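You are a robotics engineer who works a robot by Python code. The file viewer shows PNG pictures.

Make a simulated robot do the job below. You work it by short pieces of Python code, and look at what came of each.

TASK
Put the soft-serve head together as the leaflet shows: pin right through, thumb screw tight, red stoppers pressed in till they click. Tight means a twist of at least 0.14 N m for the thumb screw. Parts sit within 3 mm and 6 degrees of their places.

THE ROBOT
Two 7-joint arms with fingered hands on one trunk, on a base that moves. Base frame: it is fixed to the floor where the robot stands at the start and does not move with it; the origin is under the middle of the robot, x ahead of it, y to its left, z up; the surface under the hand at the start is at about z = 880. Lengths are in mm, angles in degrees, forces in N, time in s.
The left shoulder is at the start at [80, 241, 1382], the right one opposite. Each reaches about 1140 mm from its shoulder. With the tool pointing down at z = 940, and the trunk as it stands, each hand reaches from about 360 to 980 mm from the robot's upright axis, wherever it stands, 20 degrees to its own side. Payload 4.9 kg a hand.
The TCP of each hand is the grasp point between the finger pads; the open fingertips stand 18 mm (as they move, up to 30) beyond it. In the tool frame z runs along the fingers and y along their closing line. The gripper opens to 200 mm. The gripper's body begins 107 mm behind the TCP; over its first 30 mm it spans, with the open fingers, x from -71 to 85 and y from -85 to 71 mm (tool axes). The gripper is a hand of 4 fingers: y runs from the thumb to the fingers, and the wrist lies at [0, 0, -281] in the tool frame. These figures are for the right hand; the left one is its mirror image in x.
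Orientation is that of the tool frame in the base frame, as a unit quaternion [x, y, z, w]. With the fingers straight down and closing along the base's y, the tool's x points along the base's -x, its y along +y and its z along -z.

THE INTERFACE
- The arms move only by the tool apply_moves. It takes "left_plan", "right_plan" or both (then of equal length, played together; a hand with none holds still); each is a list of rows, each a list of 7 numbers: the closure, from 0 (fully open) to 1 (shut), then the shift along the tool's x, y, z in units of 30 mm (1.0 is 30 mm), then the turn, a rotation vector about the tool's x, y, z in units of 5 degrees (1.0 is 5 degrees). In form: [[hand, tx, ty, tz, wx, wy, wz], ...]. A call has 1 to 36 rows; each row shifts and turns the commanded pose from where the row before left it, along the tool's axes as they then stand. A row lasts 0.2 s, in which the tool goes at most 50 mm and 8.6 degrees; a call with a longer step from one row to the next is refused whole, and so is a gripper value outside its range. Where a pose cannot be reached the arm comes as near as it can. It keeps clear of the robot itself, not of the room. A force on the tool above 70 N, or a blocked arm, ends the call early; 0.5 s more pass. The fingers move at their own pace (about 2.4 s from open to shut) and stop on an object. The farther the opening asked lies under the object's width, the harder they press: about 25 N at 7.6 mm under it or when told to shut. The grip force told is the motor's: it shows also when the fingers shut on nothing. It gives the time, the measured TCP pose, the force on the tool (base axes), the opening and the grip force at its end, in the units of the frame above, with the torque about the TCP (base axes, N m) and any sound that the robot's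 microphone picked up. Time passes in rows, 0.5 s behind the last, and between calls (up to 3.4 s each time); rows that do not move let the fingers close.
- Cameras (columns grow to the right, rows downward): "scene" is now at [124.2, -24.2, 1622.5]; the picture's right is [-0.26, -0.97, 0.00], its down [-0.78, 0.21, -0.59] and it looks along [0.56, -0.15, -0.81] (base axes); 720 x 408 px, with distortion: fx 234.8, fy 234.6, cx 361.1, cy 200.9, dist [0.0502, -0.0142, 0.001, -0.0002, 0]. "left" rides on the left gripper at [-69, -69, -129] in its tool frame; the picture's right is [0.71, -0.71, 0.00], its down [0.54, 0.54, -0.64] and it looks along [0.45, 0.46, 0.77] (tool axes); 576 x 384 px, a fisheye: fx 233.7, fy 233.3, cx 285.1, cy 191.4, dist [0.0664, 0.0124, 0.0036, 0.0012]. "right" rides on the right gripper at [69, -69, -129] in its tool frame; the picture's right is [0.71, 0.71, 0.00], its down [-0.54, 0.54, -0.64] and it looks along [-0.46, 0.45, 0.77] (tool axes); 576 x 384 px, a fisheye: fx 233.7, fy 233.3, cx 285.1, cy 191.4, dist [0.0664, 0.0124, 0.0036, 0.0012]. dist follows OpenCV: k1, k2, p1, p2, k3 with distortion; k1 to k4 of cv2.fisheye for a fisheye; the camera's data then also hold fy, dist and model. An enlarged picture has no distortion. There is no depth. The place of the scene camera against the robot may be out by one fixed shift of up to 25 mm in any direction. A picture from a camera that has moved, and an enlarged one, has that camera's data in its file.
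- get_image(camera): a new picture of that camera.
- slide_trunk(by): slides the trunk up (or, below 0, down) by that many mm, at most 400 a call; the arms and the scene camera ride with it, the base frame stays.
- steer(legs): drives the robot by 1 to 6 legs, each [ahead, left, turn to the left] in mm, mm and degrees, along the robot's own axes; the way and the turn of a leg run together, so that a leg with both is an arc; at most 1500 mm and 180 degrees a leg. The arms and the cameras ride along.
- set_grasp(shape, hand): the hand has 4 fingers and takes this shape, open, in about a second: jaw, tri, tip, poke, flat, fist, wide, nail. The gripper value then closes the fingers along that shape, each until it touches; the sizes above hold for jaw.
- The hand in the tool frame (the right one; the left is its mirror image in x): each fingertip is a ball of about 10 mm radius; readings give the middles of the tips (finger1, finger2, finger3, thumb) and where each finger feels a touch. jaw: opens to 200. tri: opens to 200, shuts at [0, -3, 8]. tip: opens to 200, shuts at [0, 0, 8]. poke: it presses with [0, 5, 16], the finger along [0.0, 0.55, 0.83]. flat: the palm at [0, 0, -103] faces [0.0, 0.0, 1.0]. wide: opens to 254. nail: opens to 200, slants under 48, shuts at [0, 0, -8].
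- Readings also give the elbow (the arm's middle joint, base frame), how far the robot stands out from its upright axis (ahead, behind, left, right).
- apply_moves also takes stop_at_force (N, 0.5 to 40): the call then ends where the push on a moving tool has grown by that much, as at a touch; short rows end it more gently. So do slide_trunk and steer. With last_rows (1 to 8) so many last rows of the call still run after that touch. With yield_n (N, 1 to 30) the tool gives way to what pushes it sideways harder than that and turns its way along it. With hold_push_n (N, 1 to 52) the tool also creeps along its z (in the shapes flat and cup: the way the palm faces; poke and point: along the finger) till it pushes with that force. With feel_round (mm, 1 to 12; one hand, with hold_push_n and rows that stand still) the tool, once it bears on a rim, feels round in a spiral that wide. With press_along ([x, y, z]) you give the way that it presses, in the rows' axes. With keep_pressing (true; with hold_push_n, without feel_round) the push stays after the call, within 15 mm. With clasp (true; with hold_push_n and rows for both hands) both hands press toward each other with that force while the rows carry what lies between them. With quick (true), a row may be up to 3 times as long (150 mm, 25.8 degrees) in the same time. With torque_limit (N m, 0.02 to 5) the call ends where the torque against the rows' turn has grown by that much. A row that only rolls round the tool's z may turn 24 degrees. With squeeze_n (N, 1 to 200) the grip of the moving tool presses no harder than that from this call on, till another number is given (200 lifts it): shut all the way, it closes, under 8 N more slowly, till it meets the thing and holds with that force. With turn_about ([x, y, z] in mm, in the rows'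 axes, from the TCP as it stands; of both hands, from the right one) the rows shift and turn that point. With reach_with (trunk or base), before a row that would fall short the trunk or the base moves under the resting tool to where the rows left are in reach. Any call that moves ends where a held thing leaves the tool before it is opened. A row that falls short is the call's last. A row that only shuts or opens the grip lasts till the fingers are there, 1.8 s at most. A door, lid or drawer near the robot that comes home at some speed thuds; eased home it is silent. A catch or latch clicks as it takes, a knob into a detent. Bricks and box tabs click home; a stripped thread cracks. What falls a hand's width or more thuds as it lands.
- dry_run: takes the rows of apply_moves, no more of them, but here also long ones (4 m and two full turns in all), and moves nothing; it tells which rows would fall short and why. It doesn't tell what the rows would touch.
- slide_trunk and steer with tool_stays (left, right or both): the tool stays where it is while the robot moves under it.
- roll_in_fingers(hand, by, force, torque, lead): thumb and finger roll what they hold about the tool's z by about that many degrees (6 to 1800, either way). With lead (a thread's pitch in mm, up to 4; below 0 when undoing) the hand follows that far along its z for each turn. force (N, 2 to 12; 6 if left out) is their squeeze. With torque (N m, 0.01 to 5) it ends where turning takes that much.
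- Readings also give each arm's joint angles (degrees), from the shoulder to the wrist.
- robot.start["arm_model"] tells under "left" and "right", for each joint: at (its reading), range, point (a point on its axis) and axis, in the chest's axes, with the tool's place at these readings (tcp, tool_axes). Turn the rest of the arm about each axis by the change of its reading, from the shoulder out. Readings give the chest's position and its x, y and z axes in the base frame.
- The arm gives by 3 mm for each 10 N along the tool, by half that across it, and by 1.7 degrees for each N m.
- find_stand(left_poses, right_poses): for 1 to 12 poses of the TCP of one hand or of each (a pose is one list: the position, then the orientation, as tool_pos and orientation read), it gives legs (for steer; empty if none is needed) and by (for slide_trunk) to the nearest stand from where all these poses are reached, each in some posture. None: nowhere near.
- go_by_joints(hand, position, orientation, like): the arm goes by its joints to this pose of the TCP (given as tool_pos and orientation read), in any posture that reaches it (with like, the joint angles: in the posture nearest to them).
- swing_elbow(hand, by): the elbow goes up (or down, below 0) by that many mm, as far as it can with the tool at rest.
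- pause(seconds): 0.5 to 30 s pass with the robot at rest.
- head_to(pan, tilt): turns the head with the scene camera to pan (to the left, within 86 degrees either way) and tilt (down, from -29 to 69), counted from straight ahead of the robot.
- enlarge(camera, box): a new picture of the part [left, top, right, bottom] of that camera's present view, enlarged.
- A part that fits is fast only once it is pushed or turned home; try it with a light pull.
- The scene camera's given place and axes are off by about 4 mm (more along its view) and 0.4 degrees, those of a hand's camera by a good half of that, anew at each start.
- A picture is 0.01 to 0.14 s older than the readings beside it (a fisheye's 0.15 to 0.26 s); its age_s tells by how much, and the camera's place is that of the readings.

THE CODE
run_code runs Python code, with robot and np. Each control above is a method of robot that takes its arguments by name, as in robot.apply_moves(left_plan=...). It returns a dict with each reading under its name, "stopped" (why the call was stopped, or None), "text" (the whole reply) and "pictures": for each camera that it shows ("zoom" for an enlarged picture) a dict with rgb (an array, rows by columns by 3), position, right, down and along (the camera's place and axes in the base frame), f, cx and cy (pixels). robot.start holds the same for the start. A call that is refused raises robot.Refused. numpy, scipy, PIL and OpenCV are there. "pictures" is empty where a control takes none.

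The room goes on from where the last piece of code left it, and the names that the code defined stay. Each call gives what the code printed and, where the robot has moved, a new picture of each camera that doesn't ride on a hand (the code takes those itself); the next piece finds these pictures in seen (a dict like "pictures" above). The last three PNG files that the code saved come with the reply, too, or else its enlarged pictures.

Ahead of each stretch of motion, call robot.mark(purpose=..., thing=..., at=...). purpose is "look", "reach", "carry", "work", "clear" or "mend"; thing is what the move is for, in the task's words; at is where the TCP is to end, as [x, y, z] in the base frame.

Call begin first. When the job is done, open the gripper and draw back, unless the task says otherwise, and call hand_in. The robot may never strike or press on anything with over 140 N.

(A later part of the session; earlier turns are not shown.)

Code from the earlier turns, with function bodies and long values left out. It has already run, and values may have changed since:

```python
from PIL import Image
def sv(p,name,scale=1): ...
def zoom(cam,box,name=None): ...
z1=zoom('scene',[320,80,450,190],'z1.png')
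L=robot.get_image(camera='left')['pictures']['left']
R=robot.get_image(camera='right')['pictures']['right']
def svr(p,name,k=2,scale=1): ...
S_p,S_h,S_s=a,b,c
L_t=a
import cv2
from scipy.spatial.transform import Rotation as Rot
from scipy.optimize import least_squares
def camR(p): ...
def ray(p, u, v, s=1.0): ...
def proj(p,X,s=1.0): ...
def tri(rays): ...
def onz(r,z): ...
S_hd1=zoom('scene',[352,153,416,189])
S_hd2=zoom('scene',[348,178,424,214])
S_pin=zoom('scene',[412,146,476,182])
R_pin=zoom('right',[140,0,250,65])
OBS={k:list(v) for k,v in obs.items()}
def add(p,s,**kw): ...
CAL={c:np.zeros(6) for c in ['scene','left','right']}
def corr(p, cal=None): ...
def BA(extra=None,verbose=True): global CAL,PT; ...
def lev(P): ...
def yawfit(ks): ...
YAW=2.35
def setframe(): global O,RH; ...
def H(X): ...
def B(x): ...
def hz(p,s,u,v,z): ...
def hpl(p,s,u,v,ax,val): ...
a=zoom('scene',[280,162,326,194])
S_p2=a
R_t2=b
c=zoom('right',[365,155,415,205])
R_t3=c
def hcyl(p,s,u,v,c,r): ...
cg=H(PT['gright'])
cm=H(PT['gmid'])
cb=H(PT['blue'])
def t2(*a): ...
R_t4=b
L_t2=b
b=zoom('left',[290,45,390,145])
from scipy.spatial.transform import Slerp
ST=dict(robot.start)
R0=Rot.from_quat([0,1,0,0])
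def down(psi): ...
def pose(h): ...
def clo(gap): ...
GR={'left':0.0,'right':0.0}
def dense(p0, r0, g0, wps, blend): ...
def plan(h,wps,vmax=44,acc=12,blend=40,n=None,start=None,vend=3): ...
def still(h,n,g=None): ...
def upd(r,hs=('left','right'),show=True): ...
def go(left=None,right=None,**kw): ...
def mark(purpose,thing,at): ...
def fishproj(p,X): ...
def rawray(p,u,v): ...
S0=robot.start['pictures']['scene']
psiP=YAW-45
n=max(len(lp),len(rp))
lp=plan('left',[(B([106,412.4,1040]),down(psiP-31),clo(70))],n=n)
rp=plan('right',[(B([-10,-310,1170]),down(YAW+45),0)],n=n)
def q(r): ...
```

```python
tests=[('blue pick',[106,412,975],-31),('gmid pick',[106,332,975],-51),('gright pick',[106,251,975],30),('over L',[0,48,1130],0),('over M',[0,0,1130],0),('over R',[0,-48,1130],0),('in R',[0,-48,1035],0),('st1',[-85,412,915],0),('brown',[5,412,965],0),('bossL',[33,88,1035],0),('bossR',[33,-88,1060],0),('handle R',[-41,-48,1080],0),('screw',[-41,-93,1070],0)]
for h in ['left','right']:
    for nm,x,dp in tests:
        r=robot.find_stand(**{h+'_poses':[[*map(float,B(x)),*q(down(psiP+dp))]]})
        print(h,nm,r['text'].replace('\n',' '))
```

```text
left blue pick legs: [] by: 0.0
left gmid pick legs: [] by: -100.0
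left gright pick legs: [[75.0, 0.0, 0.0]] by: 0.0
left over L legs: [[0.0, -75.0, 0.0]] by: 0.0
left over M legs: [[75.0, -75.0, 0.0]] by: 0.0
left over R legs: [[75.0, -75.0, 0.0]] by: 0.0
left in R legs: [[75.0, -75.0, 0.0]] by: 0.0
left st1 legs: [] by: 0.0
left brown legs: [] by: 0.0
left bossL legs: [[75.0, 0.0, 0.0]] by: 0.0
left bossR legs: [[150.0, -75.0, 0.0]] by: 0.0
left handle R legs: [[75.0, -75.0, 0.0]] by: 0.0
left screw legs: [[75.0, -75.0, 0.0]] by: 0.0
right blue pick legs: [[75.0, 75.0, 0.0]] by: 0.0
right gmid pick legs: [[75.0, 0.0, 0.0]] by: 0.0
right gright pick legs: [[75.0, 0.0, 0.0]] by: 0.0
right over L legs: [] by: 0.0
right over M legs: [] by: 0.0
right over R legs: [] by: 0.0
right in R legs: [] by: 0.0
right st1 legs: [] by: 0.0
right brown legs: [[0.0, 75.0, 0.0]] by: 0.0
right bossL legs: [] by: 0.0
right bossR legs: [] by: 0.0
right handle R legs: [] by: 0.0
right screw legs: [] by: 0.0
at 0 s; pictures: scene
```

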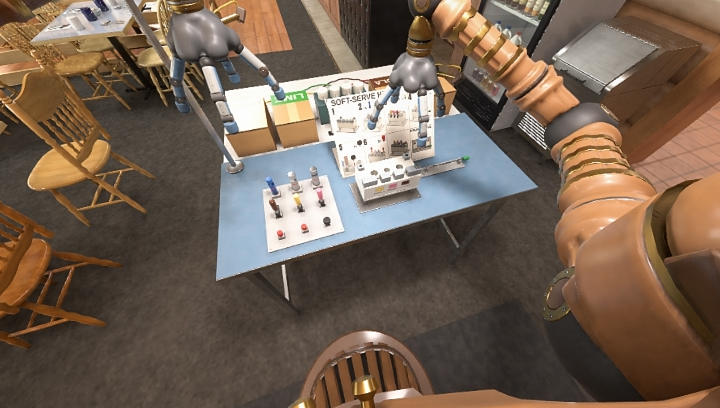

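```python
AM=robot.start['arm_model']
def fk(h,qd):
    m=AM[h]; Rt=Rot.identity(); t=np.zeros(3); pts=[]
    for i in range(7):
        a=np.array(m['axis'][i]); a=a/np.linalg.norm(a); p=np.array(m['point'][i])
        pts.append(Rt.apply(p)+t)
        Ri=Rot.from_rotvec(a*np.radians(qd[i]-m['at'][i]))
        t=Rt.apply(p-Ri.apply(p))+t; Rt=Rt*Ri
    return Rt.apply(m['tcp'])+t, Rt*Rot.from_matrix(np.array(m['tool_axes']).T), pts
def chest(): return np.array(ST['chest position']),Rot.from_matrix(np.array(ST['chest axes']).T)
cp,cr=chest()
for h in('left','right'):
    p,r,pts=fk(h,ST[h+'_joint angles']); print(cr.apply(p)+cp,(cr*r).as_quat(),cr.apply(pts[3])+cp)
def ik(h,P,Rg,shift=(0,0,0),q0=None,w=0.3):
    m=AM[h]; lo,hi=np.array(m['range']).T; cp,cr=chest(); cp=cp+shift
    q0=np.array(q0 if q0 is not None else ST[h+'_joint angles'],float)
    def res(qd):
        p,r,_=fk(h,qd)
        z=(qd-(lo+hi)/2)/((hi-lo)/2)
        return np.concatenate([cr.apply(p)+cp-P,np.degrees((cr*r*Rg.inv()).as_rotvec())*5,w*z**4])
    s=least_squares(res,np.clip(q0,lo+.1,hi-.1),bounds=(lo,hi))
    return s.x,np.linalg.norm(s.fun[:6]),np.min(np.minimum(s.x-lo,hi-s.x)),cr.apply(fk(h,s.x)[2][3])+cp
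for sh in [(0,0,0),(120,-80,0)]:
    print(sh)
    for nm,x,dp in tests:
        qd,e,mg,el=ik('left',B(x),down(psiP+dp),sh); print(nm,qd.round(0),round(e,1),round(mg),el.round(0))
wp=[(B([106,251,1000]),down(psiP+30),None),(B([106,251,1130]),down(psiP+30),None),(B([0,48,1130]),down(psiP),None),(B([0,-48,1130]),down(psiP),None),(B([0,-48,1035]),None,None),(B([33,-88,1035]),None,None)]
def longrows(h,wps):
    p,r=pose(h); rows=[]
    for P,Rg,_ in wps:
        Rg=Rg or r
        rows.append([0,*map(float,r.inv().apply(P-p)/30),*map(float,np.degrees((r.inv()*Rg).as_rotvec())/5)]); p,r=P,Rg
    return rows
rr=longrows('right',[(B([-10,-310,1170]),down(YAW+45),0)])
print(robot.dry_run(left_plan=longrows('left',wp),right_plan=rr+still('right',5))['text'])
```

```text
[ 733.96  148.99 1283.55] [-0.  1. -0.  0.] [ 459.67  453.27 1492.42]
[ 684.51 -311.9  1179.84] [-0.  1. -0.  0.] [ 391.25 -552.1  1289.67]
(0, 0, 0)
blue pick [  35.   85. -101.   87.  -94.   79. -111.] 0.0 36 [ 469.  460. 1338.]
gmid pick [  26.   85. -101.   83.  -93.   79. -126.] 0.0 36 [ 497.  401. 1338.]
gright pick [  17.   85. -100.   77.  -93.   79.  -42.] 0.0 36 [ 517.  334. 1334.]
over L [ -1.  96. -95.  76. -83.  87. -55.] 0.0 28 [ 524.  188. 1428.]
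over M [ -8.  96. -95.  68. -82.  87. -57.] 0.0 28 [ 515.  136. 1424.]
over R [-16.  95. -96.  58. -82.  88. -60.] 0.0 27 [ 498.   81. 1420.]
in R [-16.  88. -97.  57. -88.  83. -60.] 0.0 32 [ 498.   78. 1363.]
st1 [  46.   81. -110.  118. -107.   77.  -58.] 0.0 29 [ 413.  530. 1300.]
brown [  42.   85. -104.  105.  -98.   78.  -68.] 0.0 37 [ 439.  507. 1336.]
bossL [  2.  89. -98.  75. -88.  82. -60.] 0.0 33 [ 528.  215. 1371.]
bossR [-27.  89. -95.  35. -87.  86. -71.] 0.0 29 [ 460.    2. 1367.]
handle R [-14.  92. -97.  66. -85.  85. -53.] 0.0 30 [ 505.   94. 1395.]
screw [-21.  91. -97.  56. -85.  85. -56.] 0.0 30 [ 483.   42. 1384.]
(120, -80, 0)
blue pick [  52.   87. -104.  110.  -98.   78. -104.] 0.0 37 [ 505.  488. 1346.]
gmid pick [  43.   87. -104.  109.  -98.   78. -117.] 0.0 37 [ 553.  436. 1347.]
gright pick [  34.   86. -103.  105.  -97.   79.  -30.] 0.0 36 [ 593.  374. 1342.]
over L [ 12.  97. -92. 106. -84.  86. -39.] 0.0 27 [ 643.  209. 1436.]
over M [  5.  97. -93. 100. -84.  86. -39.] 0.0 27 [ 646.  161. 1434.]
over R [ -1.  97. -93.  93. -83.  86. -39.] 0.0 27 [ 644.  113. 1433.]
in R [ -1.  90. -99.  93. -90.  81. -39.] 0.0 34 [ 646.  109. 1378.]
st1 [  63.   82. -117.  136. -115.   78.  -55.] 0.0 11 [ 432.  536. 1302.]
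brown [  59.   86. -108.  126. -103.   78.  -63.] 0.0 21 [ 466.  520. 1341.]
bossL [ 16.  91. -99. 105. -92.  81. -43.] 0.0 33 [ 642.  243. 1382.]
bossR [ -7.  92. -97.  82. -87.  83. -44.] 0.0 32 [ 640.   68. 1389.]
handle R [ -1.  94. -96.  99. -87.  83. -33.] 0.0 30 [ 646.  108. 1406.]
screw [ -7.  93. -97.  91. -87.  83. -34.] 0.0 31 [ 638.   64. 1399.]
every row is in reach
left fingertips at the last pose, as now bent (base frame): [[774.0, -414.0, 1026.0], [768.0, -259.0, 1026.0], [613.0, -265.0, 1026.0], [619.0, -420.0, 1026.0]]
right fingertips at the last pose, as now bent (base frame): [[584.0, -642.0, 1162.0], [578.0, -488.0, 1161.0], [732.0, -482.0, 1162.0], [739.0, -637.0, 1162.0]]
at 0 s; pictures: scene
```

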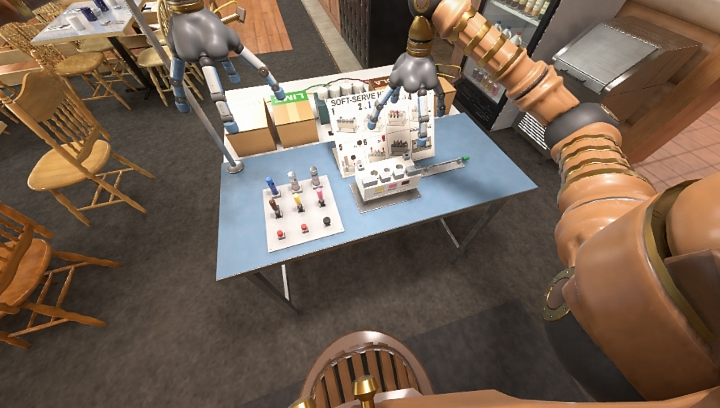

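```python
mark('reach','blue piston',B([106,412.4,1040]))
r=go(left=lp,right=rp)
print(r['text'])
RAW={}
def look(cam,Xh,size,name=None,sc=1.8):
    # enlarged picture round the head-frame point Xh, about size mm wide
    raw=robot.get_image(camera=cam)['pictures'][cam]; raw['cam']=cam; RAW[cam]=raw
    X=B(Xh); c=corr(raw); uv=fishproj(c,X); d=np.linalg.norm(X-c['position'])
    w=size/d*raw['f']/2
    hgt=w if cam!='scene' else w*0.57
    Hh,Ww=raw['rgb'].shape[:2]
    box=[max(0,uv[0]-w),max(0,uv[1]-hgt),min(Ww,uv[0]+w),min(Hh,uv[1]+hgt)]
    p=zoom(cam,[int(round(b)) for b in box]); p['cam']=cam; p['tool']=pose(cam) if cam!='scene' else None
    if name: sv(p,name,sc if cam!='scene' else 1.6)
    return p
L1a=look('left',[106,412,945],90,'z1.png'); sv(RAW['left'],'l.png',1.6)
L1b=look('left',[106,300,945],170,'z2.png')
```

```text
t 3.9 stopped: None
left H [ 106.44  413.08 1040.2 ] ypr [-73.83   0.09  -0.07] F [-0.4, 1.0, -0.6] T [-0.02, 0.04, -0.02] gap 69.8 grip 0.0
right H [ -12.45 -308.65 1170.8 ] ypr [47.29 -0.12 -0.3 ] F [0.2, -0.5, -0.3] T [0.0, -0.01, 0.0] gap 199.7 grip 0.1
  | left joints allow a turn about the tool's z of: [60.0, -280.0]
  | right joints allow a turn about the tool's z of: [290.0, -50.0]
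clock: 3.9
left_tool_pos: [746.9, 163.7, 1040.2]
left_orientation: [0.601, 0.8, 0.0, -0.001]
left_force: [-0.4, 1.0, -0.6]
left_torque: [-0.02, 0.04, -0.02]
left_finger_gap: 69.8
left_grip_force: 0.0
left_shape: jaw
left_fingertips: [[-45.0, 0.2, 7.5], [-0.3, 45.0, 8.6], [45.0, -0.1, 8.0], [0.0, -45.1, 8.1]]
left_joint angles: [36.4, 86.8, -94.6, 89.9, -93.4, 85.3, -110.0]
left_elbow: [464.6, 470.9, 1357.9]
right_tool_pos: [657.7, -562.3, 1170.8]
right_orientation: [-0.401, 0.916, -0.002, 0.002]
right_force: [0.2, -0.5, -0.3]
right_torque: [0.0, -0.01, 0.0]
right_finger_gap: 199.7
right_grip_force: 0.1
right_shape: jaw
right_fingertips: [[109.2, 0.2, 7.8], [0.5, 108.9, 8.4], [-109.1, 0.2, 8.2], [0.2, -110.6, 8.0]]
right_joint angles: [72.6, 88.6, -80.1, 92.3, 88.6, -99.6, -117.9]
right_elbow: [253.8, -655.4, 1381.4]
left joints allow a turn about the tool's z of: [60.0, -280.0]
right joints allow a turn about the tool's z of: [290.0, -50.0]
trunk travel left (down, up): [-400.0, 440.0]
robot x, y, heading: [0.6, -0.5, 0.1]
stands out: [838.0, 300.0, 550.0, 731.0]
chest position: [6.6, -2.5, 1388.1]
chest axes: [[1.0, 0.0, -0.0047], [0.0, 1.0, 0.0013], [0.0047, -0.0013, 1.0]]
head pan, tilt: [-15.1, 53.9]
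at 4 s; pictures: scene, z1.png, l.png, z2.png
```

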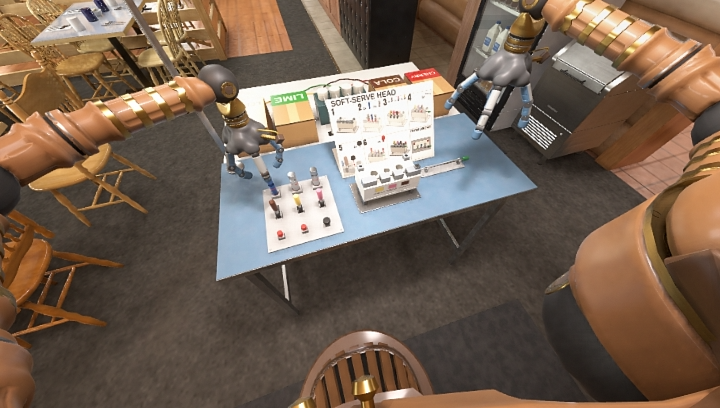

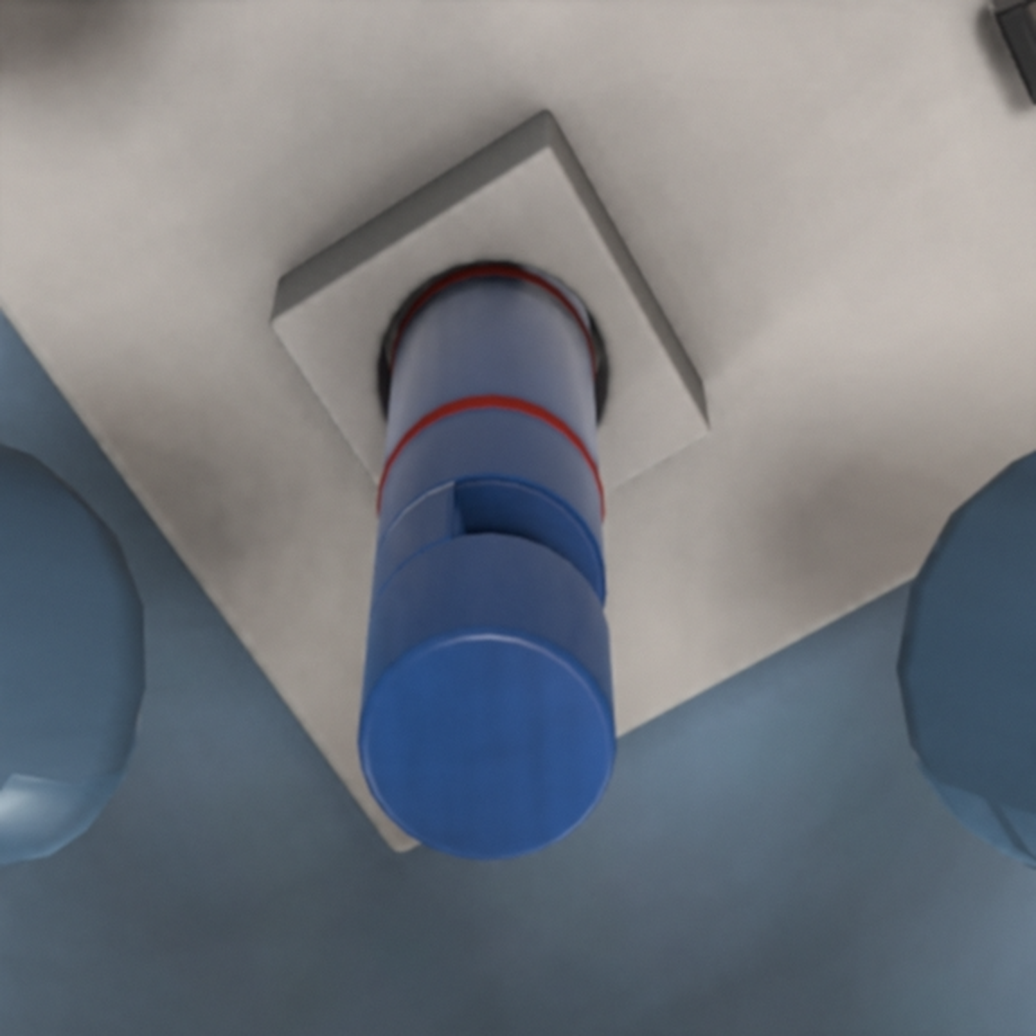

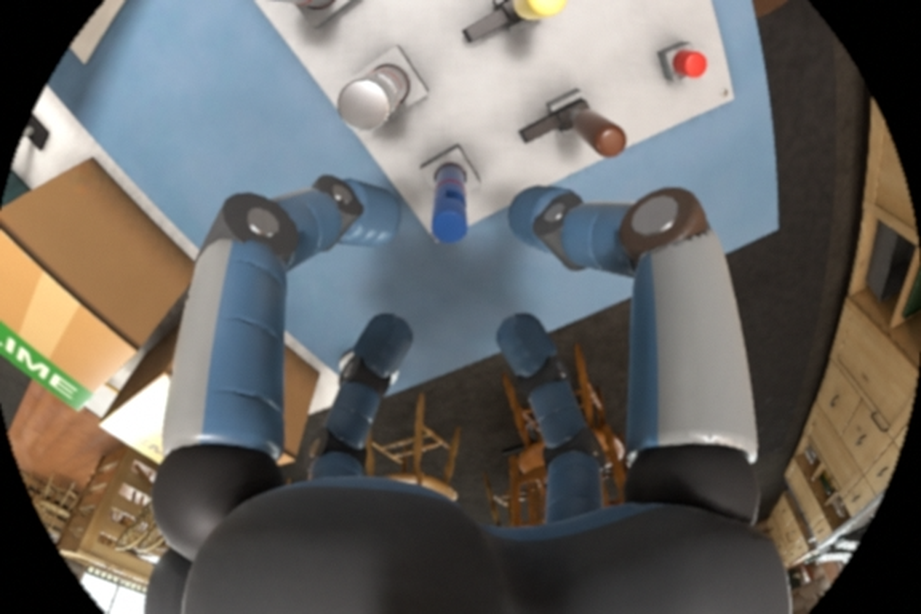

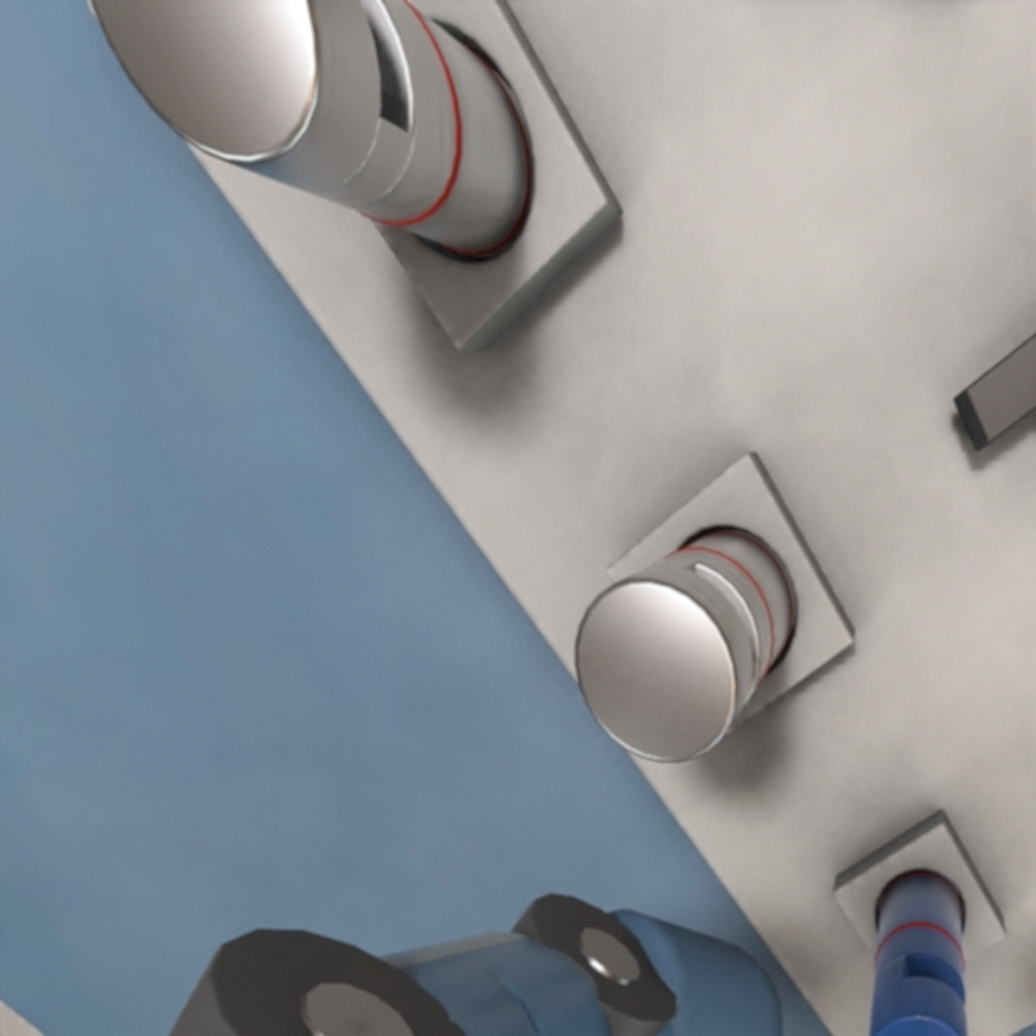

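```python
a=zoom('scene',[355,88,437,132]); sv(a,'z1.png',1.6)
a=zoom('scene',[375,125,440,165]); sv(a,'z2.png',1.6)
R1a=look('right',[-10,-20,1005],200,'z3.png')
print('blue',hcyl(L1a,1.8,455,483,cb,10.5),'gmid',hcyl(L1b,1.8,696,565,cm,12.9),'gright',hcyl(L1b,1.8,408,129,cg,12.9),hcyl(L1b,1.8,381,117,cg,12.9))
print(hz(L1a,1.8,487,745,977.8),hz(L1b,1.8,656,669,977.8),hz(L1a,1.8,549,149,896.3),hz(L1a,1.8,272,319,896.3),hz(L1a,1.8,710,429,896.3))
```

```text
blue ang 276.2 z 950.6  gmid ang 224.5 z 970.0  gright ang 110.5 z 958.3  ang 109.1 z 967.0 
[110.1  412.94 977.8 ] [109.73 330.83 977.8 ] [ 93.44 395.93 896.3 ] [126.93 395.52 896.3 ] [ 93.22 429.47 896.3 ]
at 4 s; pictures: z1.png, z2.png, z3.png
```

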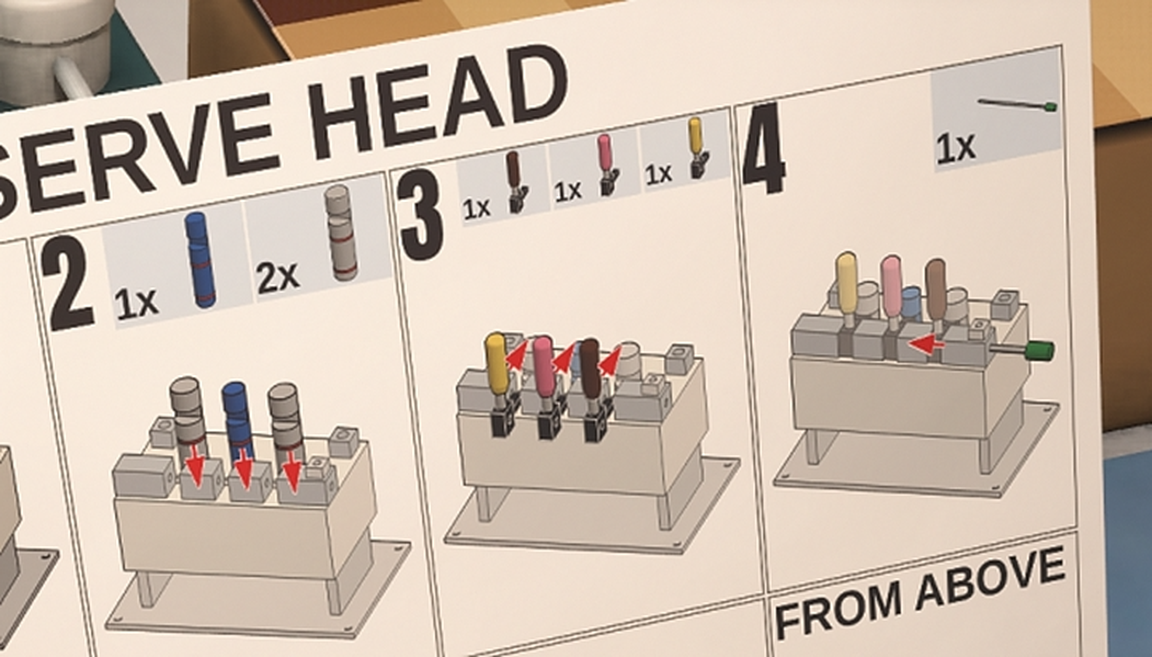

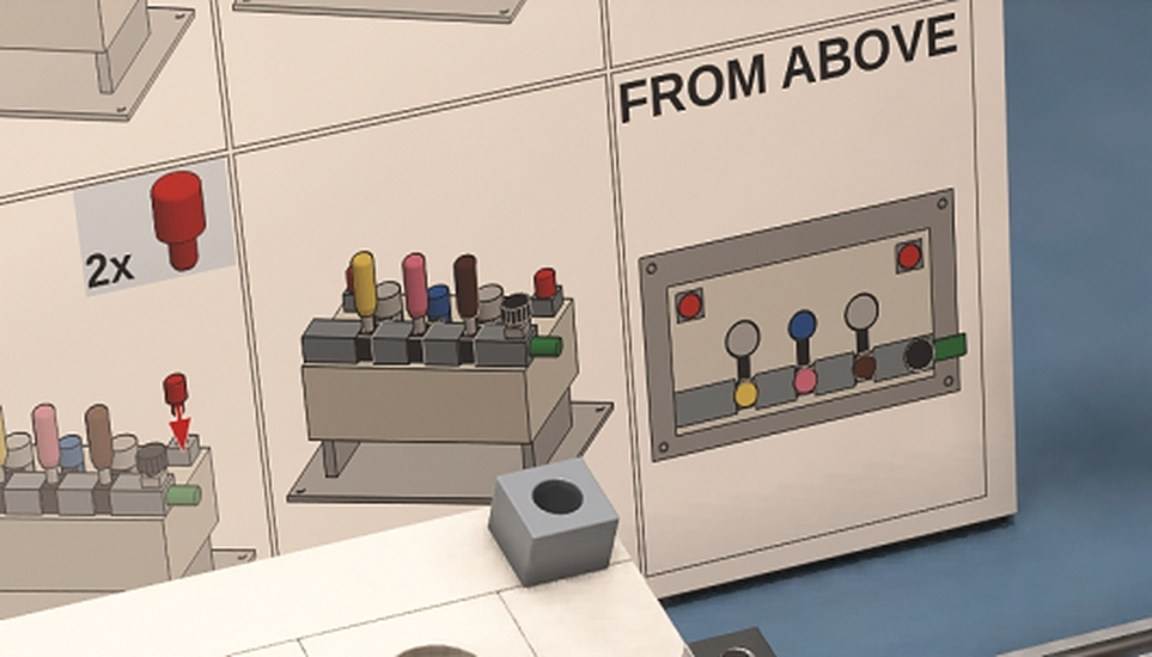

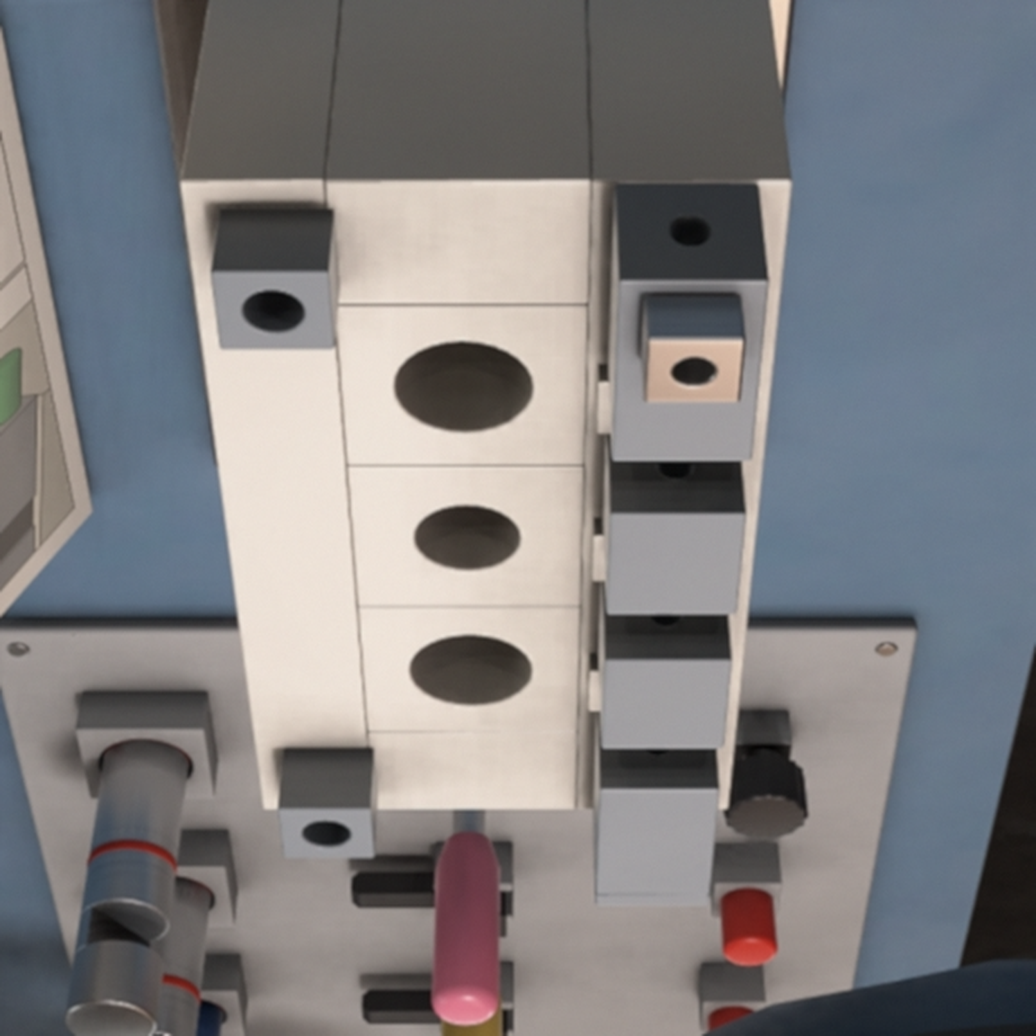

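```python
add(L1a,1.8,blue=(487,745),hb_fr=(549,149),hb_br=(272,319),hb_fl=(710,429))
add(S_p,1.6,hb_fr=(336,597),hb_fl=(163,641),hb_br=(312,485))
add(L_t2,1.8,hb_br=(205,663),hb_fr=(299,762),hm_br=(427,367),hm_fr=(535,499),hm_fl=(424,631),hr_br=(696,23),hr_bl=(558,197),hr_fl=(665,342),scrFL=(17,782),blue=(204,848),gmid=(455,545),gright=(764,172))
add(L1b,1.8,gmid=(656,669),hm_fr=(751,453),hm_fl=(853,645),hm_br=(607,571),hr_fl=(613,207),hr_bl=(459,347),hb_fr=(942,821),hb_br=(834,888),hb_fl=(1005,932))
add(R1a,1.8,boreR=(463,386),boreM=(467,537),boreL=(470,669),bR=(273,310),bL=(326,833),sb=(694,371),sb_fr=(743,338),sb_br=(647,337),sb_bl=(646,401),sb_fl=(739,402),
 l4_fr=(767,280),l4_bl=(612,460),l4_fl=(752,460),l3_br=(608,513),l3_fr=(744,513),l3_bl=(606,613),l3_fl=(736,613),l2_br=(604,657),l2_fr=(729,658),l2_bl=(602,747),l2_fl=(723,748),
 l1_br=(600,787),l1_fr=(717,787),l1_bl=(597,903),l1_fl=(710,905),ln4=(340,304),ln3=(349,464),ln2=(359,605),ln1=(367,731),scrFR=(17,648),pink=(465,1004),screw=(765,817),st2=(750,948),hr_br=(78,729),hr_fr=(209,729),hr_fl=(217,793))
add(S_p2,1.6,hr_fr=(972,485),hr_fl=(777,529),hr_bl=(735,382),hr_br=(930,338),hm_fr=(560,580),hm_fl=(357,627),hm_br=(524,434))
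add(R_t2,1.8,hr_fr=(315,179),hr_fl=(458,303),hr_br=(110,317),hm_fr=(609,438),hm_fl=(735,549),hb_fr=(862,682),hb_fl=(961,767))
GC={}
def gid(p): return (p['cam'],)+tuple(np.round(p['position'],1))
def corr(p,cal=None,gc=None):
    c=(cal or CAL)[p['cam']]+(GC if gc is None else gc).get(gid(p),np.zeros(6)); Rm=camR(p)
    R2=Rot.from_rotvec(np.radians(c[3:])).as_matrix()@Rm
    q=dict(p); q['position']=np.array(p['position'],float)+Rm.T@c[:3]; q['right'],q['down'],q['along']=R2
    return q
def BA(extra=None,verbose=False,gs=(0.35,0.08)):
    global CAL,PT,GC
    keys=[k for k in OBS if len({gid(o[0]) for o in OBS[k]})>=2]
    X0=[tri([ray(corr(o[0]),*o[1:]) for o in OBS[k]])[0] for k in keys]
    cams=['scene','left','right']
    pics={};
    for i,k in enumerate(keys):
        for p,u,v,s in OBS[k]: pics.setdefault(id(p),[p,[],[]]); pics[id(p)][1].append(i); pics[id(p)][2].append(((u+.5)/s-.5,(v+.5)/s-.5,s))
    groups=sorted({gid(x[0]) for x in pics.values()}); n0=18+6*len(groups)
    sig={'scene':np.array([14,14,14,.4,.4,.4]),'left':np.array([2,2,2.5,.25,.25,.25]),'right':np.array([2,2,2.5,.25,.25,.25])}
    gsig=np.array([gs[0]]*3+[gs[1]]*3)
    PP=[(p,camR(p),np.array(p['position'],float),cams.index(p['cam']),groups.index(gid(p)),np.array(ix),np.array(uv)) for p,ix,uv in pics.values()]
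    def res(x):
        X=x[n0:].reshape(-1,3); C=x[:18].reshape(3,6); G=x[18:n0].reshape(-1,6)
        r=[C[i]/sig[c] for i,c in enumerate(cams)]+[(G/gsig).ravel()]
        for p,Rm,o,ci,gi,ix,uv in PP:
            c=C[ci]+G[gi]; R2=cv2.Rodrigues(np.radians(c[3:]))[0]@Rm; cc=(X[ix]-o-Rm.T@c[:3])@R2.T
            e=(np.stack([p['cx']+p['f']*cc[:,0]/cc[:,2],p['cy']+p['f']*cc[:,1]/cc[:,2]],1)-uv[:,:2])*uv[:,2:]/1.5
            r.append((e/np.sqrt(np.sqrt(1+e**2/4))).ravel())
        if extra: r.append(np.array(extra(dict(zip(keys,X)))))
        return np.concatenate(r)
    x0=np.concatenate([CAL[c] for c in cams]+[GC.get(g,np.zeros(6)) for g in groups]+X0)
    s=least_squares(res,x0,x_scale='jac',max_nfev=25)
    CAL={c:s.x[6*i:6*i+6] for i,c in enumerate(cams)}; GC=dict(zip(groups,s.x[18:n0].reshape(-1,6)))
    PT=dict(zip(keys,s.x[n0:].reshape(-1,3))); setframe()
    sd=np.sqrt(np.diag(np.linalg.pinv(s.jac.T@s.jac)))
    print(CAL,'rms',np.sqrt(np.mean(s.fun**2))); print('sd',sd[:18], 'sd boreM',sd[n0+3*keys.index('boreM'):][:3])
    for g in groups: print(g[0],np.array(g[1:]),GC[g])
    print('O',O)
    for k in keys:
        e=[round(float(np.linalg.norm(proj(corr(p),PT[k],sc)[0]-[u,v])),1) for p,u,v,sc in OBS[k]]
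        if verbose or max(e)>4: print(k,H(PT[k]),e)
BA(lev)
for k in ['blue','gmid','gright','brown','yellow','pink','st1','st2','screw','boreL','boreM','boreR','bL','bR','sb','scrFR','scrFL']: print(k,PT[k],H(PT[k]))
print(yawfit(['boreL','boreM','boreR']),yawfit(['l1_fr','l2_fl','l2_fr','l3_fl','l3_fr','l4_fl','l4_fr']),yawfit(['scrFR','scrFL']),yawfit(['blue','gmid','gright']))
```

```text
{'scene': array([-6.94,  5.9 ,  2.74,  0.09,  0.32, -0.37]), 'left': array([ 0.67, -2.78, -0.75, -0.15, -0.11, -0.01]), 'right': array([ 0.81,  1.88, -0.67,  0.03, -0.05, -0.06])} rms 0.6390960540368038
sd [1.8  2.12 1.65 0.14 0.12 0.11 0.66 1.18 1.41 0.11 0.1  0.1  0.88 1.21 1.39 0.08 0.1  0.11] sd boreM [0.7  0.68 1.67]
left [ 699.3   77.5 1169.8] [ 0.02 -0.1   0.05 -0.04 -0.    0.04]
left [ 809.3   78.9 1413.4] [ 0.    0.01 -0.07  0.02 -0.01 -0.04]
right [ 621.2 -382.1 1308.1] [ 0.04  0.15 -0.12  0.02 -0.04 -0.04]
right [ 662.1 -658.7 1300. ] [-0.01 -0.1   0.11 -0.02  0.04  0.04]
scene [ 124.2  -24.2 1622.5] [-0.    0.    0.    0.    0.01 -0.01]
O [ 658.94 -252.91    0.  ]
hb_fr [ 89.38 392.43 900.46] [3.2, 7.4, 0.9, 2.9, 1.1]
hb_br [122.76 392.63 898.91] [0.6, 1.0, 2.4, 4.2]
hb_fl [ 89.35 426.07 899.44] [0.2, 4.9, 4.3, 0.3]
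hm_fl [ 86.72 348.38 899.96] [1.2, 4.9, 2.2, 1.1]
hr_fl [ 86.58 269.23 898.91] [0.0, 1.6, 3.1, 5.8, 0.6]
hr_fr [ 85.75 230.41 900.17] [3.5, 2.9, 5.2]
blue [747.74 160.48 980.91] [105.67 409.41 980.91]
gmid [750.73  80.25 981.13] [105.37 329.12 981.13]
gright [753.96   0.54 981.41] [105.33 249.35 981.41]
brown [648.04 156.77 976.85] [  5.9  409.79 976.85]
yellow [650.97  76.39 976.77] [  5.54 329.36 976.77]
pink [654.27  -3.72 976.57] [  5.55 249.18 976.57]
st1 [558.94 153.39 917.38] [-83.25 410.06 917.38]
st2 [562.06  73.02 916.83] [-83.44 329.63 916.83]
screw [565.02  -7.14 917.42] [-83.77 249.42 917.42]
boreL [ 657.15 -205.08 1000.7 ] [   0.17   47.87 1000.7 ]
boreM [ 658.94 -252.91 1000.94] [   0.      0.   1000.94]
boreR [ 660.9  -300.75 1000.99] [  -0.    -47.88 1000.99]
bL [ 688.42 -163.72 1016.84] [  33.11   87.91 1016.84]
bR [ 695.17 -339.   1016.86] [  32.67  -87.5  1016.86]
sb [ 621.63 -346.92 1035.33] [ -41.14  -92.39 1035.33]
scrFR [791.85 -38.42 886.64] [141.59 208.87 886.64]
scrFL [782.21 203.4  886.9 ] [141.87 450.88 886.9 ]
2.244921266389387 2.182063944516069 2.28447935009216 2.2263388918525258
at 4 s; pictures: none, as the robot has not moved
```

```python
ZT=981.1
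def notch(p,s,top,pts,r):
    c=hz(p,s,*top,ZT); return [hcyl(p,s,*x,c,r) for x in pts]
print('blue L',notch(L1a,1.8,(487,745),[(455,483),(466,534)],10.4))
print('blue S',notch(S_p,1.6,(116,310),[(209,400),(192,366)],10.4))
print('blue R',notch(R_t4,1.8,(643,830),[(549,630),(576,690)],10.4))
print('gmid L',notch(L1b,1.8,(656,669),[(696,565)],12.8))
print('gmid S',notch(S_p2,1.6,(335,242),[(432,377),(417,333)],12.8))
print('gmid R',notch(R_t4,1.8,(346,593),[(297,365),(322,430)],12.8))
print('gright S',notch(S_p2,1.6,(780,141),[(749,286)],12.8))
print('gright R',notch(R_t2,1.8,(430,702),[(289,549)],12.8))
print('gright L',hcyl(L1b,1.8,408,129,H(PT['gright']),12.8),hcyl(L1b,1.8,381,117,H(PT['gright']),12.8))
Ra=look('right',[105,249,955],70,'z1.png')
Lf=zoom('left',[170,80,400,270]); Lf['cam']='left'
from PIL import ImageDraw
def draw(p,name,items,sc=1.8):
    im=Image.fromarray(np.asarray(p['rgb']).astype(np.uint8)); im=im.resize((int(im.width*sc),int(im.height*sc)),Image.LANCZOS); d=ImageDraw.Draw(im); c=corr(p)
    for pts,col in items:
        uv=proj(c,pts,sc)
        if len(uv)==1: d.ellipse([uv[0,0]-3,uv[0,1]-3,uv[0,0]+3,uv[0,1]+3],outline=col)
        else: d.line([tuple(x) for x in uv],fill=col,width=1)
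    im.save(name)
def circ(c,r,n=(0,0,1),k=48):
    n=np.array(n,float);n/=np.linalg.norm(n); a=np.cross(n,[1,0,0] if abs(n[0])<.9 else [0,1,0]);a/=np.linalg.norm(a);b=np.cross(n,a)
    t=np.linspace(0,2*np.pi,k+1)[:,None]; return np.array(c)+r*(np.cos(t)*a+np.sin(t)*b)
def tips(h):
    p,r=pose(h); return p+r.apply(ST[h+'_fingertips'])
def balls(p,h,rad=10): return [(circ(t,rad,t-corr(p)['position']),'red') for t in tips(h)]
p_,r_=pose('left')
draw(Lf,'z2.png',balls(Lf,'left')+[([p_+r_.apply([0,0,z]) for z in(0,150)],'yellow'),(circ(PT['blue'],10.4),'lime')])
```

```text
blue L ['ang 255.8 z 952.5 ', 'ang 249.2 z 963.8 ']
blue S ['ang 247.4 z 954.5 ', 'ang 246.2 z 965.4 ']
blue R ['ang 253.3 z 952.5 ', 'ang 254.5 z 963.2 ']
gmid L ['ang 218.0 z 961.1 ']
gmid S ['ang 224.5 z 951.4 ', 'ang 225.1 z 963.3 ']
gmid R ['ang 224.0 z 951.8 ', 'ang 226.4 z 963.5 ']
gright S ['ang 111.2 z 951.1 ']
gright R ['ang 306.2 z 953.0 ']
gright L ang 119.9 z 953.9  ang 118.5 z 962.9
at 4 s; pictures: z1.png, z2.png
```

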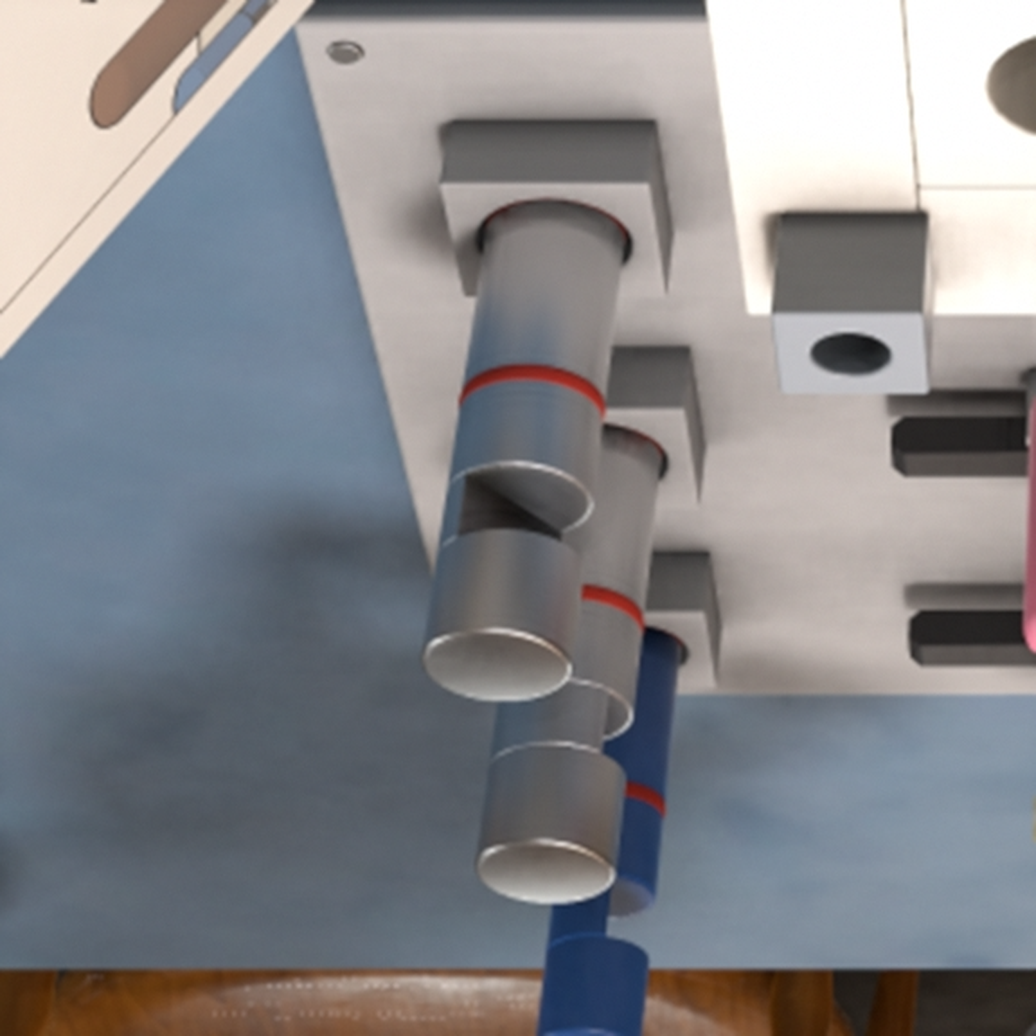

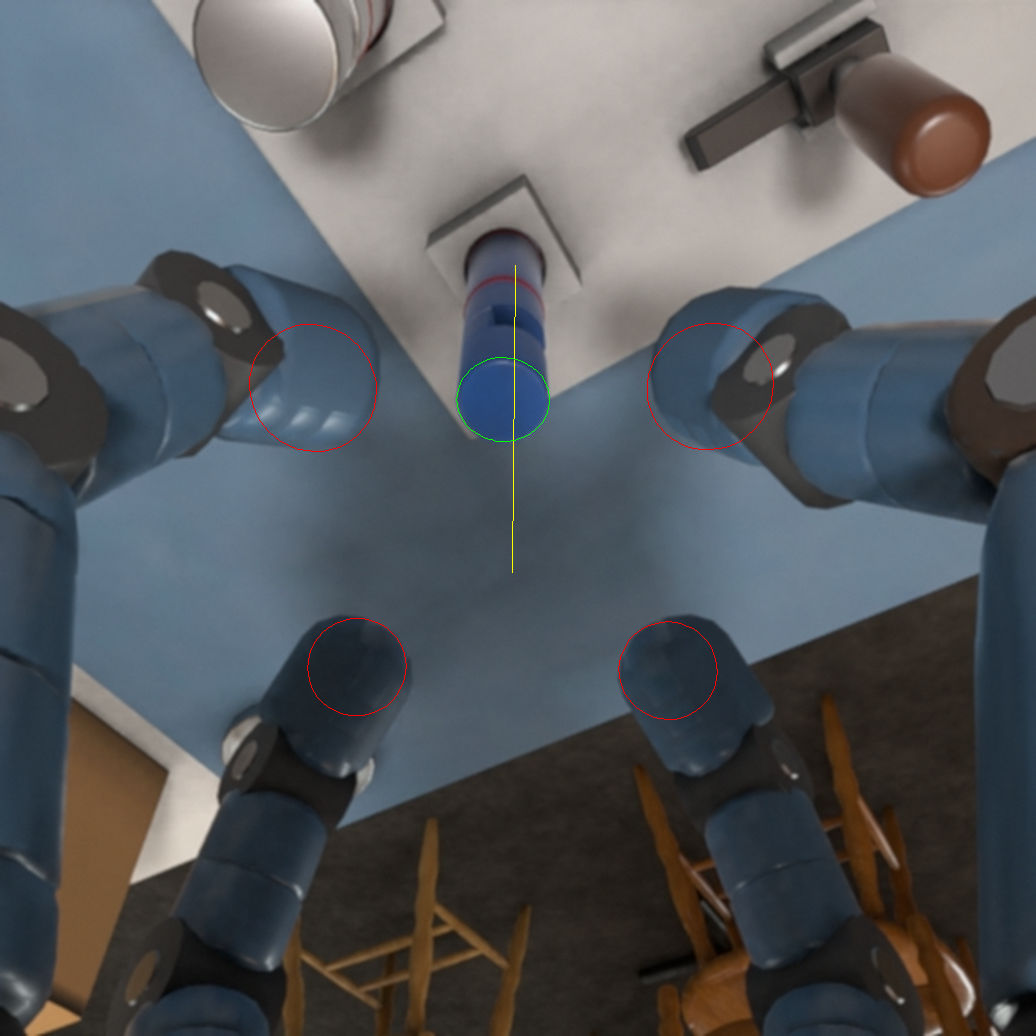

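```python
a=hz(Ra,1.8,467,474,952);b=hz(Ra,1.8,562,530,952); print('gright chord dir',np.degrees(np.arctan2(*(b-a)[1::-1])), notch(Ra,1.8,(498,664),[(467,474)],12.8))
tgt=np.array([*PT['blue'][:2],983.0])
mark('reach','blue piston',tgt)
r=go(left=plan('left',[(tgt,None,clo(42))],vmax=22,acc=8))
L2=look('left',[105.7,409.4,965],90); draw(L2,'z1.png',balls(L2,'left')+[(circ(PT['blue'],10.4),'lime'),([pose('left')[0]+[0,0,-2]],'yellow')])
S2=look('scene',[105.7,409.4,975],150); draw(S2,'z2.png',balls(S2,'left')+[(circ(PT['blue'],10.4),'lime')],1.6)
print(tips('left'),PT['blue'])
```

```text
gright chord dir 127.06017362552426 ['ang 311.4 z 951.8 ']
t 5.3 stopped: None
left H [102.92 409.14 983.6 ] ypr [-73.83   0.09  -0.07] F [0.0, 0.5, -0.1] T [0.02, 0.0, 0.0] gap 40.9 grip 0.1
  | left joints allow a turn about the tool's z of: [60.0, -300.0]
[[752.39 133.52 976.96]
 [771.88 167.91 976.47]
 [737.28 186.71 976.44]
 [716.11 151.63 975.44]] [747.74 160.48 980.91]
at 6 s; pictures: scene, z1.png, z2.png
```

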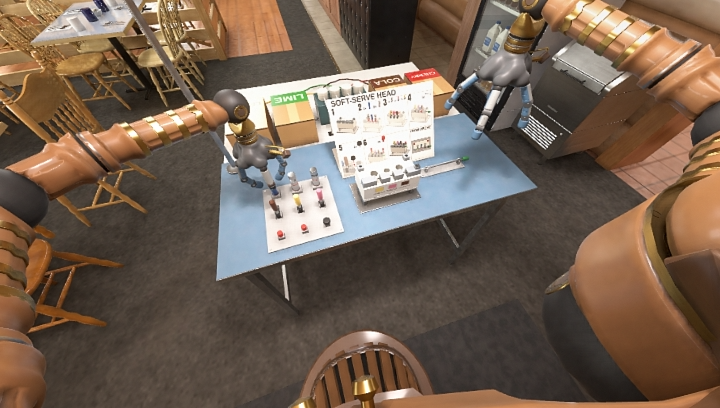

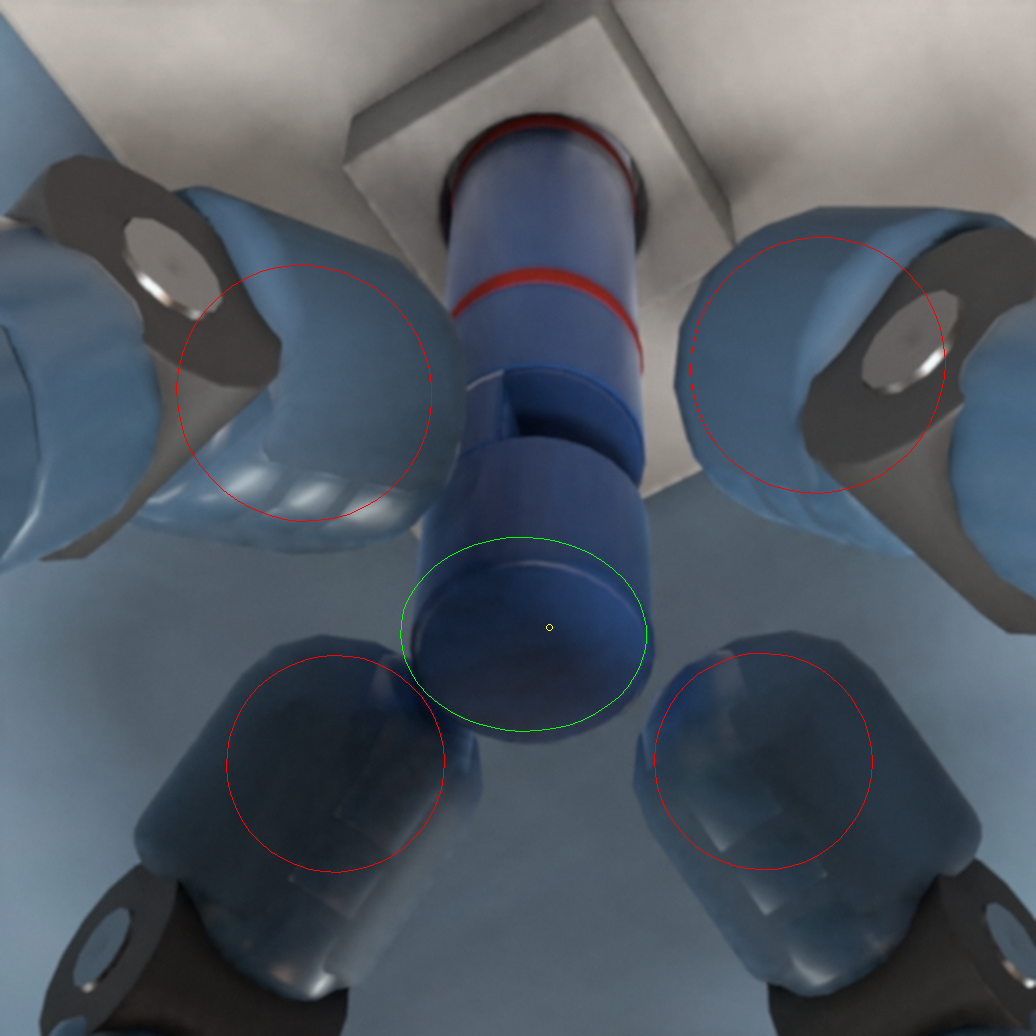

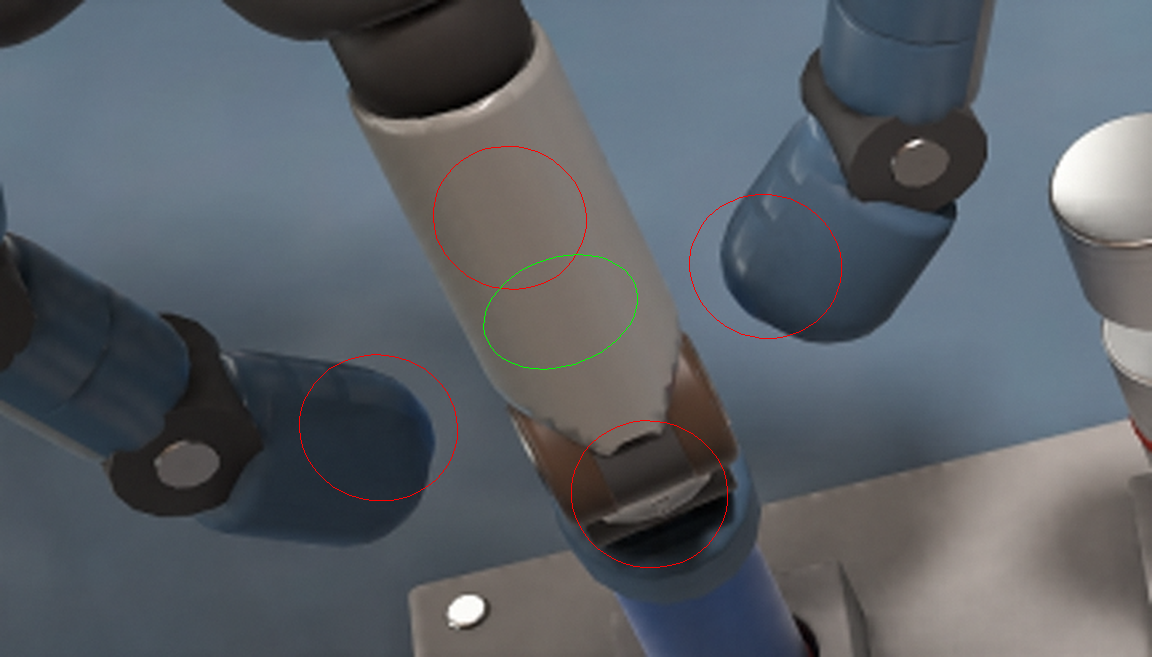

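```python
print(hz(L2,1.8,533,652,ZT), ST['left_joint angles'],ST['chest position'])
tgt=B([105.8,409.9,983.3])
r=go(left=plan('left',[(tgt,None,clo(30))],n=2))
print(ST['left_joint angles'],ST['chest position'])
L2=look('left',[105.7,409.4,965],90); draw(L2,'z1.png',balls(L2,'left')+[(circ(PT['blue'],10.4),'lime'),([pose('left')[0]+[0,0,-2]],'yellow')])
```

```text
[105.7  410.96 981.1 ] [35.6, 82.7, -97.3, 88.2, -97.4, 82.5, -110.2] [5.8, -2.9, 1388.0]
t 6.8 stopped: None
left H [107.78 410.44 982.1 ] ypr [-73.83   0.09  -0.07] F [-0.6, -0.5, 0.1] T [0.02, 0.0, -0.02] gap 29.8 grip 0.1
  | left joints allow a turn about the tool's z of: [60.0, -300.0]
[35.4, 82.6, -97.3, 87.4, -97.3, 82.3, -110.8] [5.9, -2.8, 1388.0]
at 7 s; pictures: scene, z1.png
```

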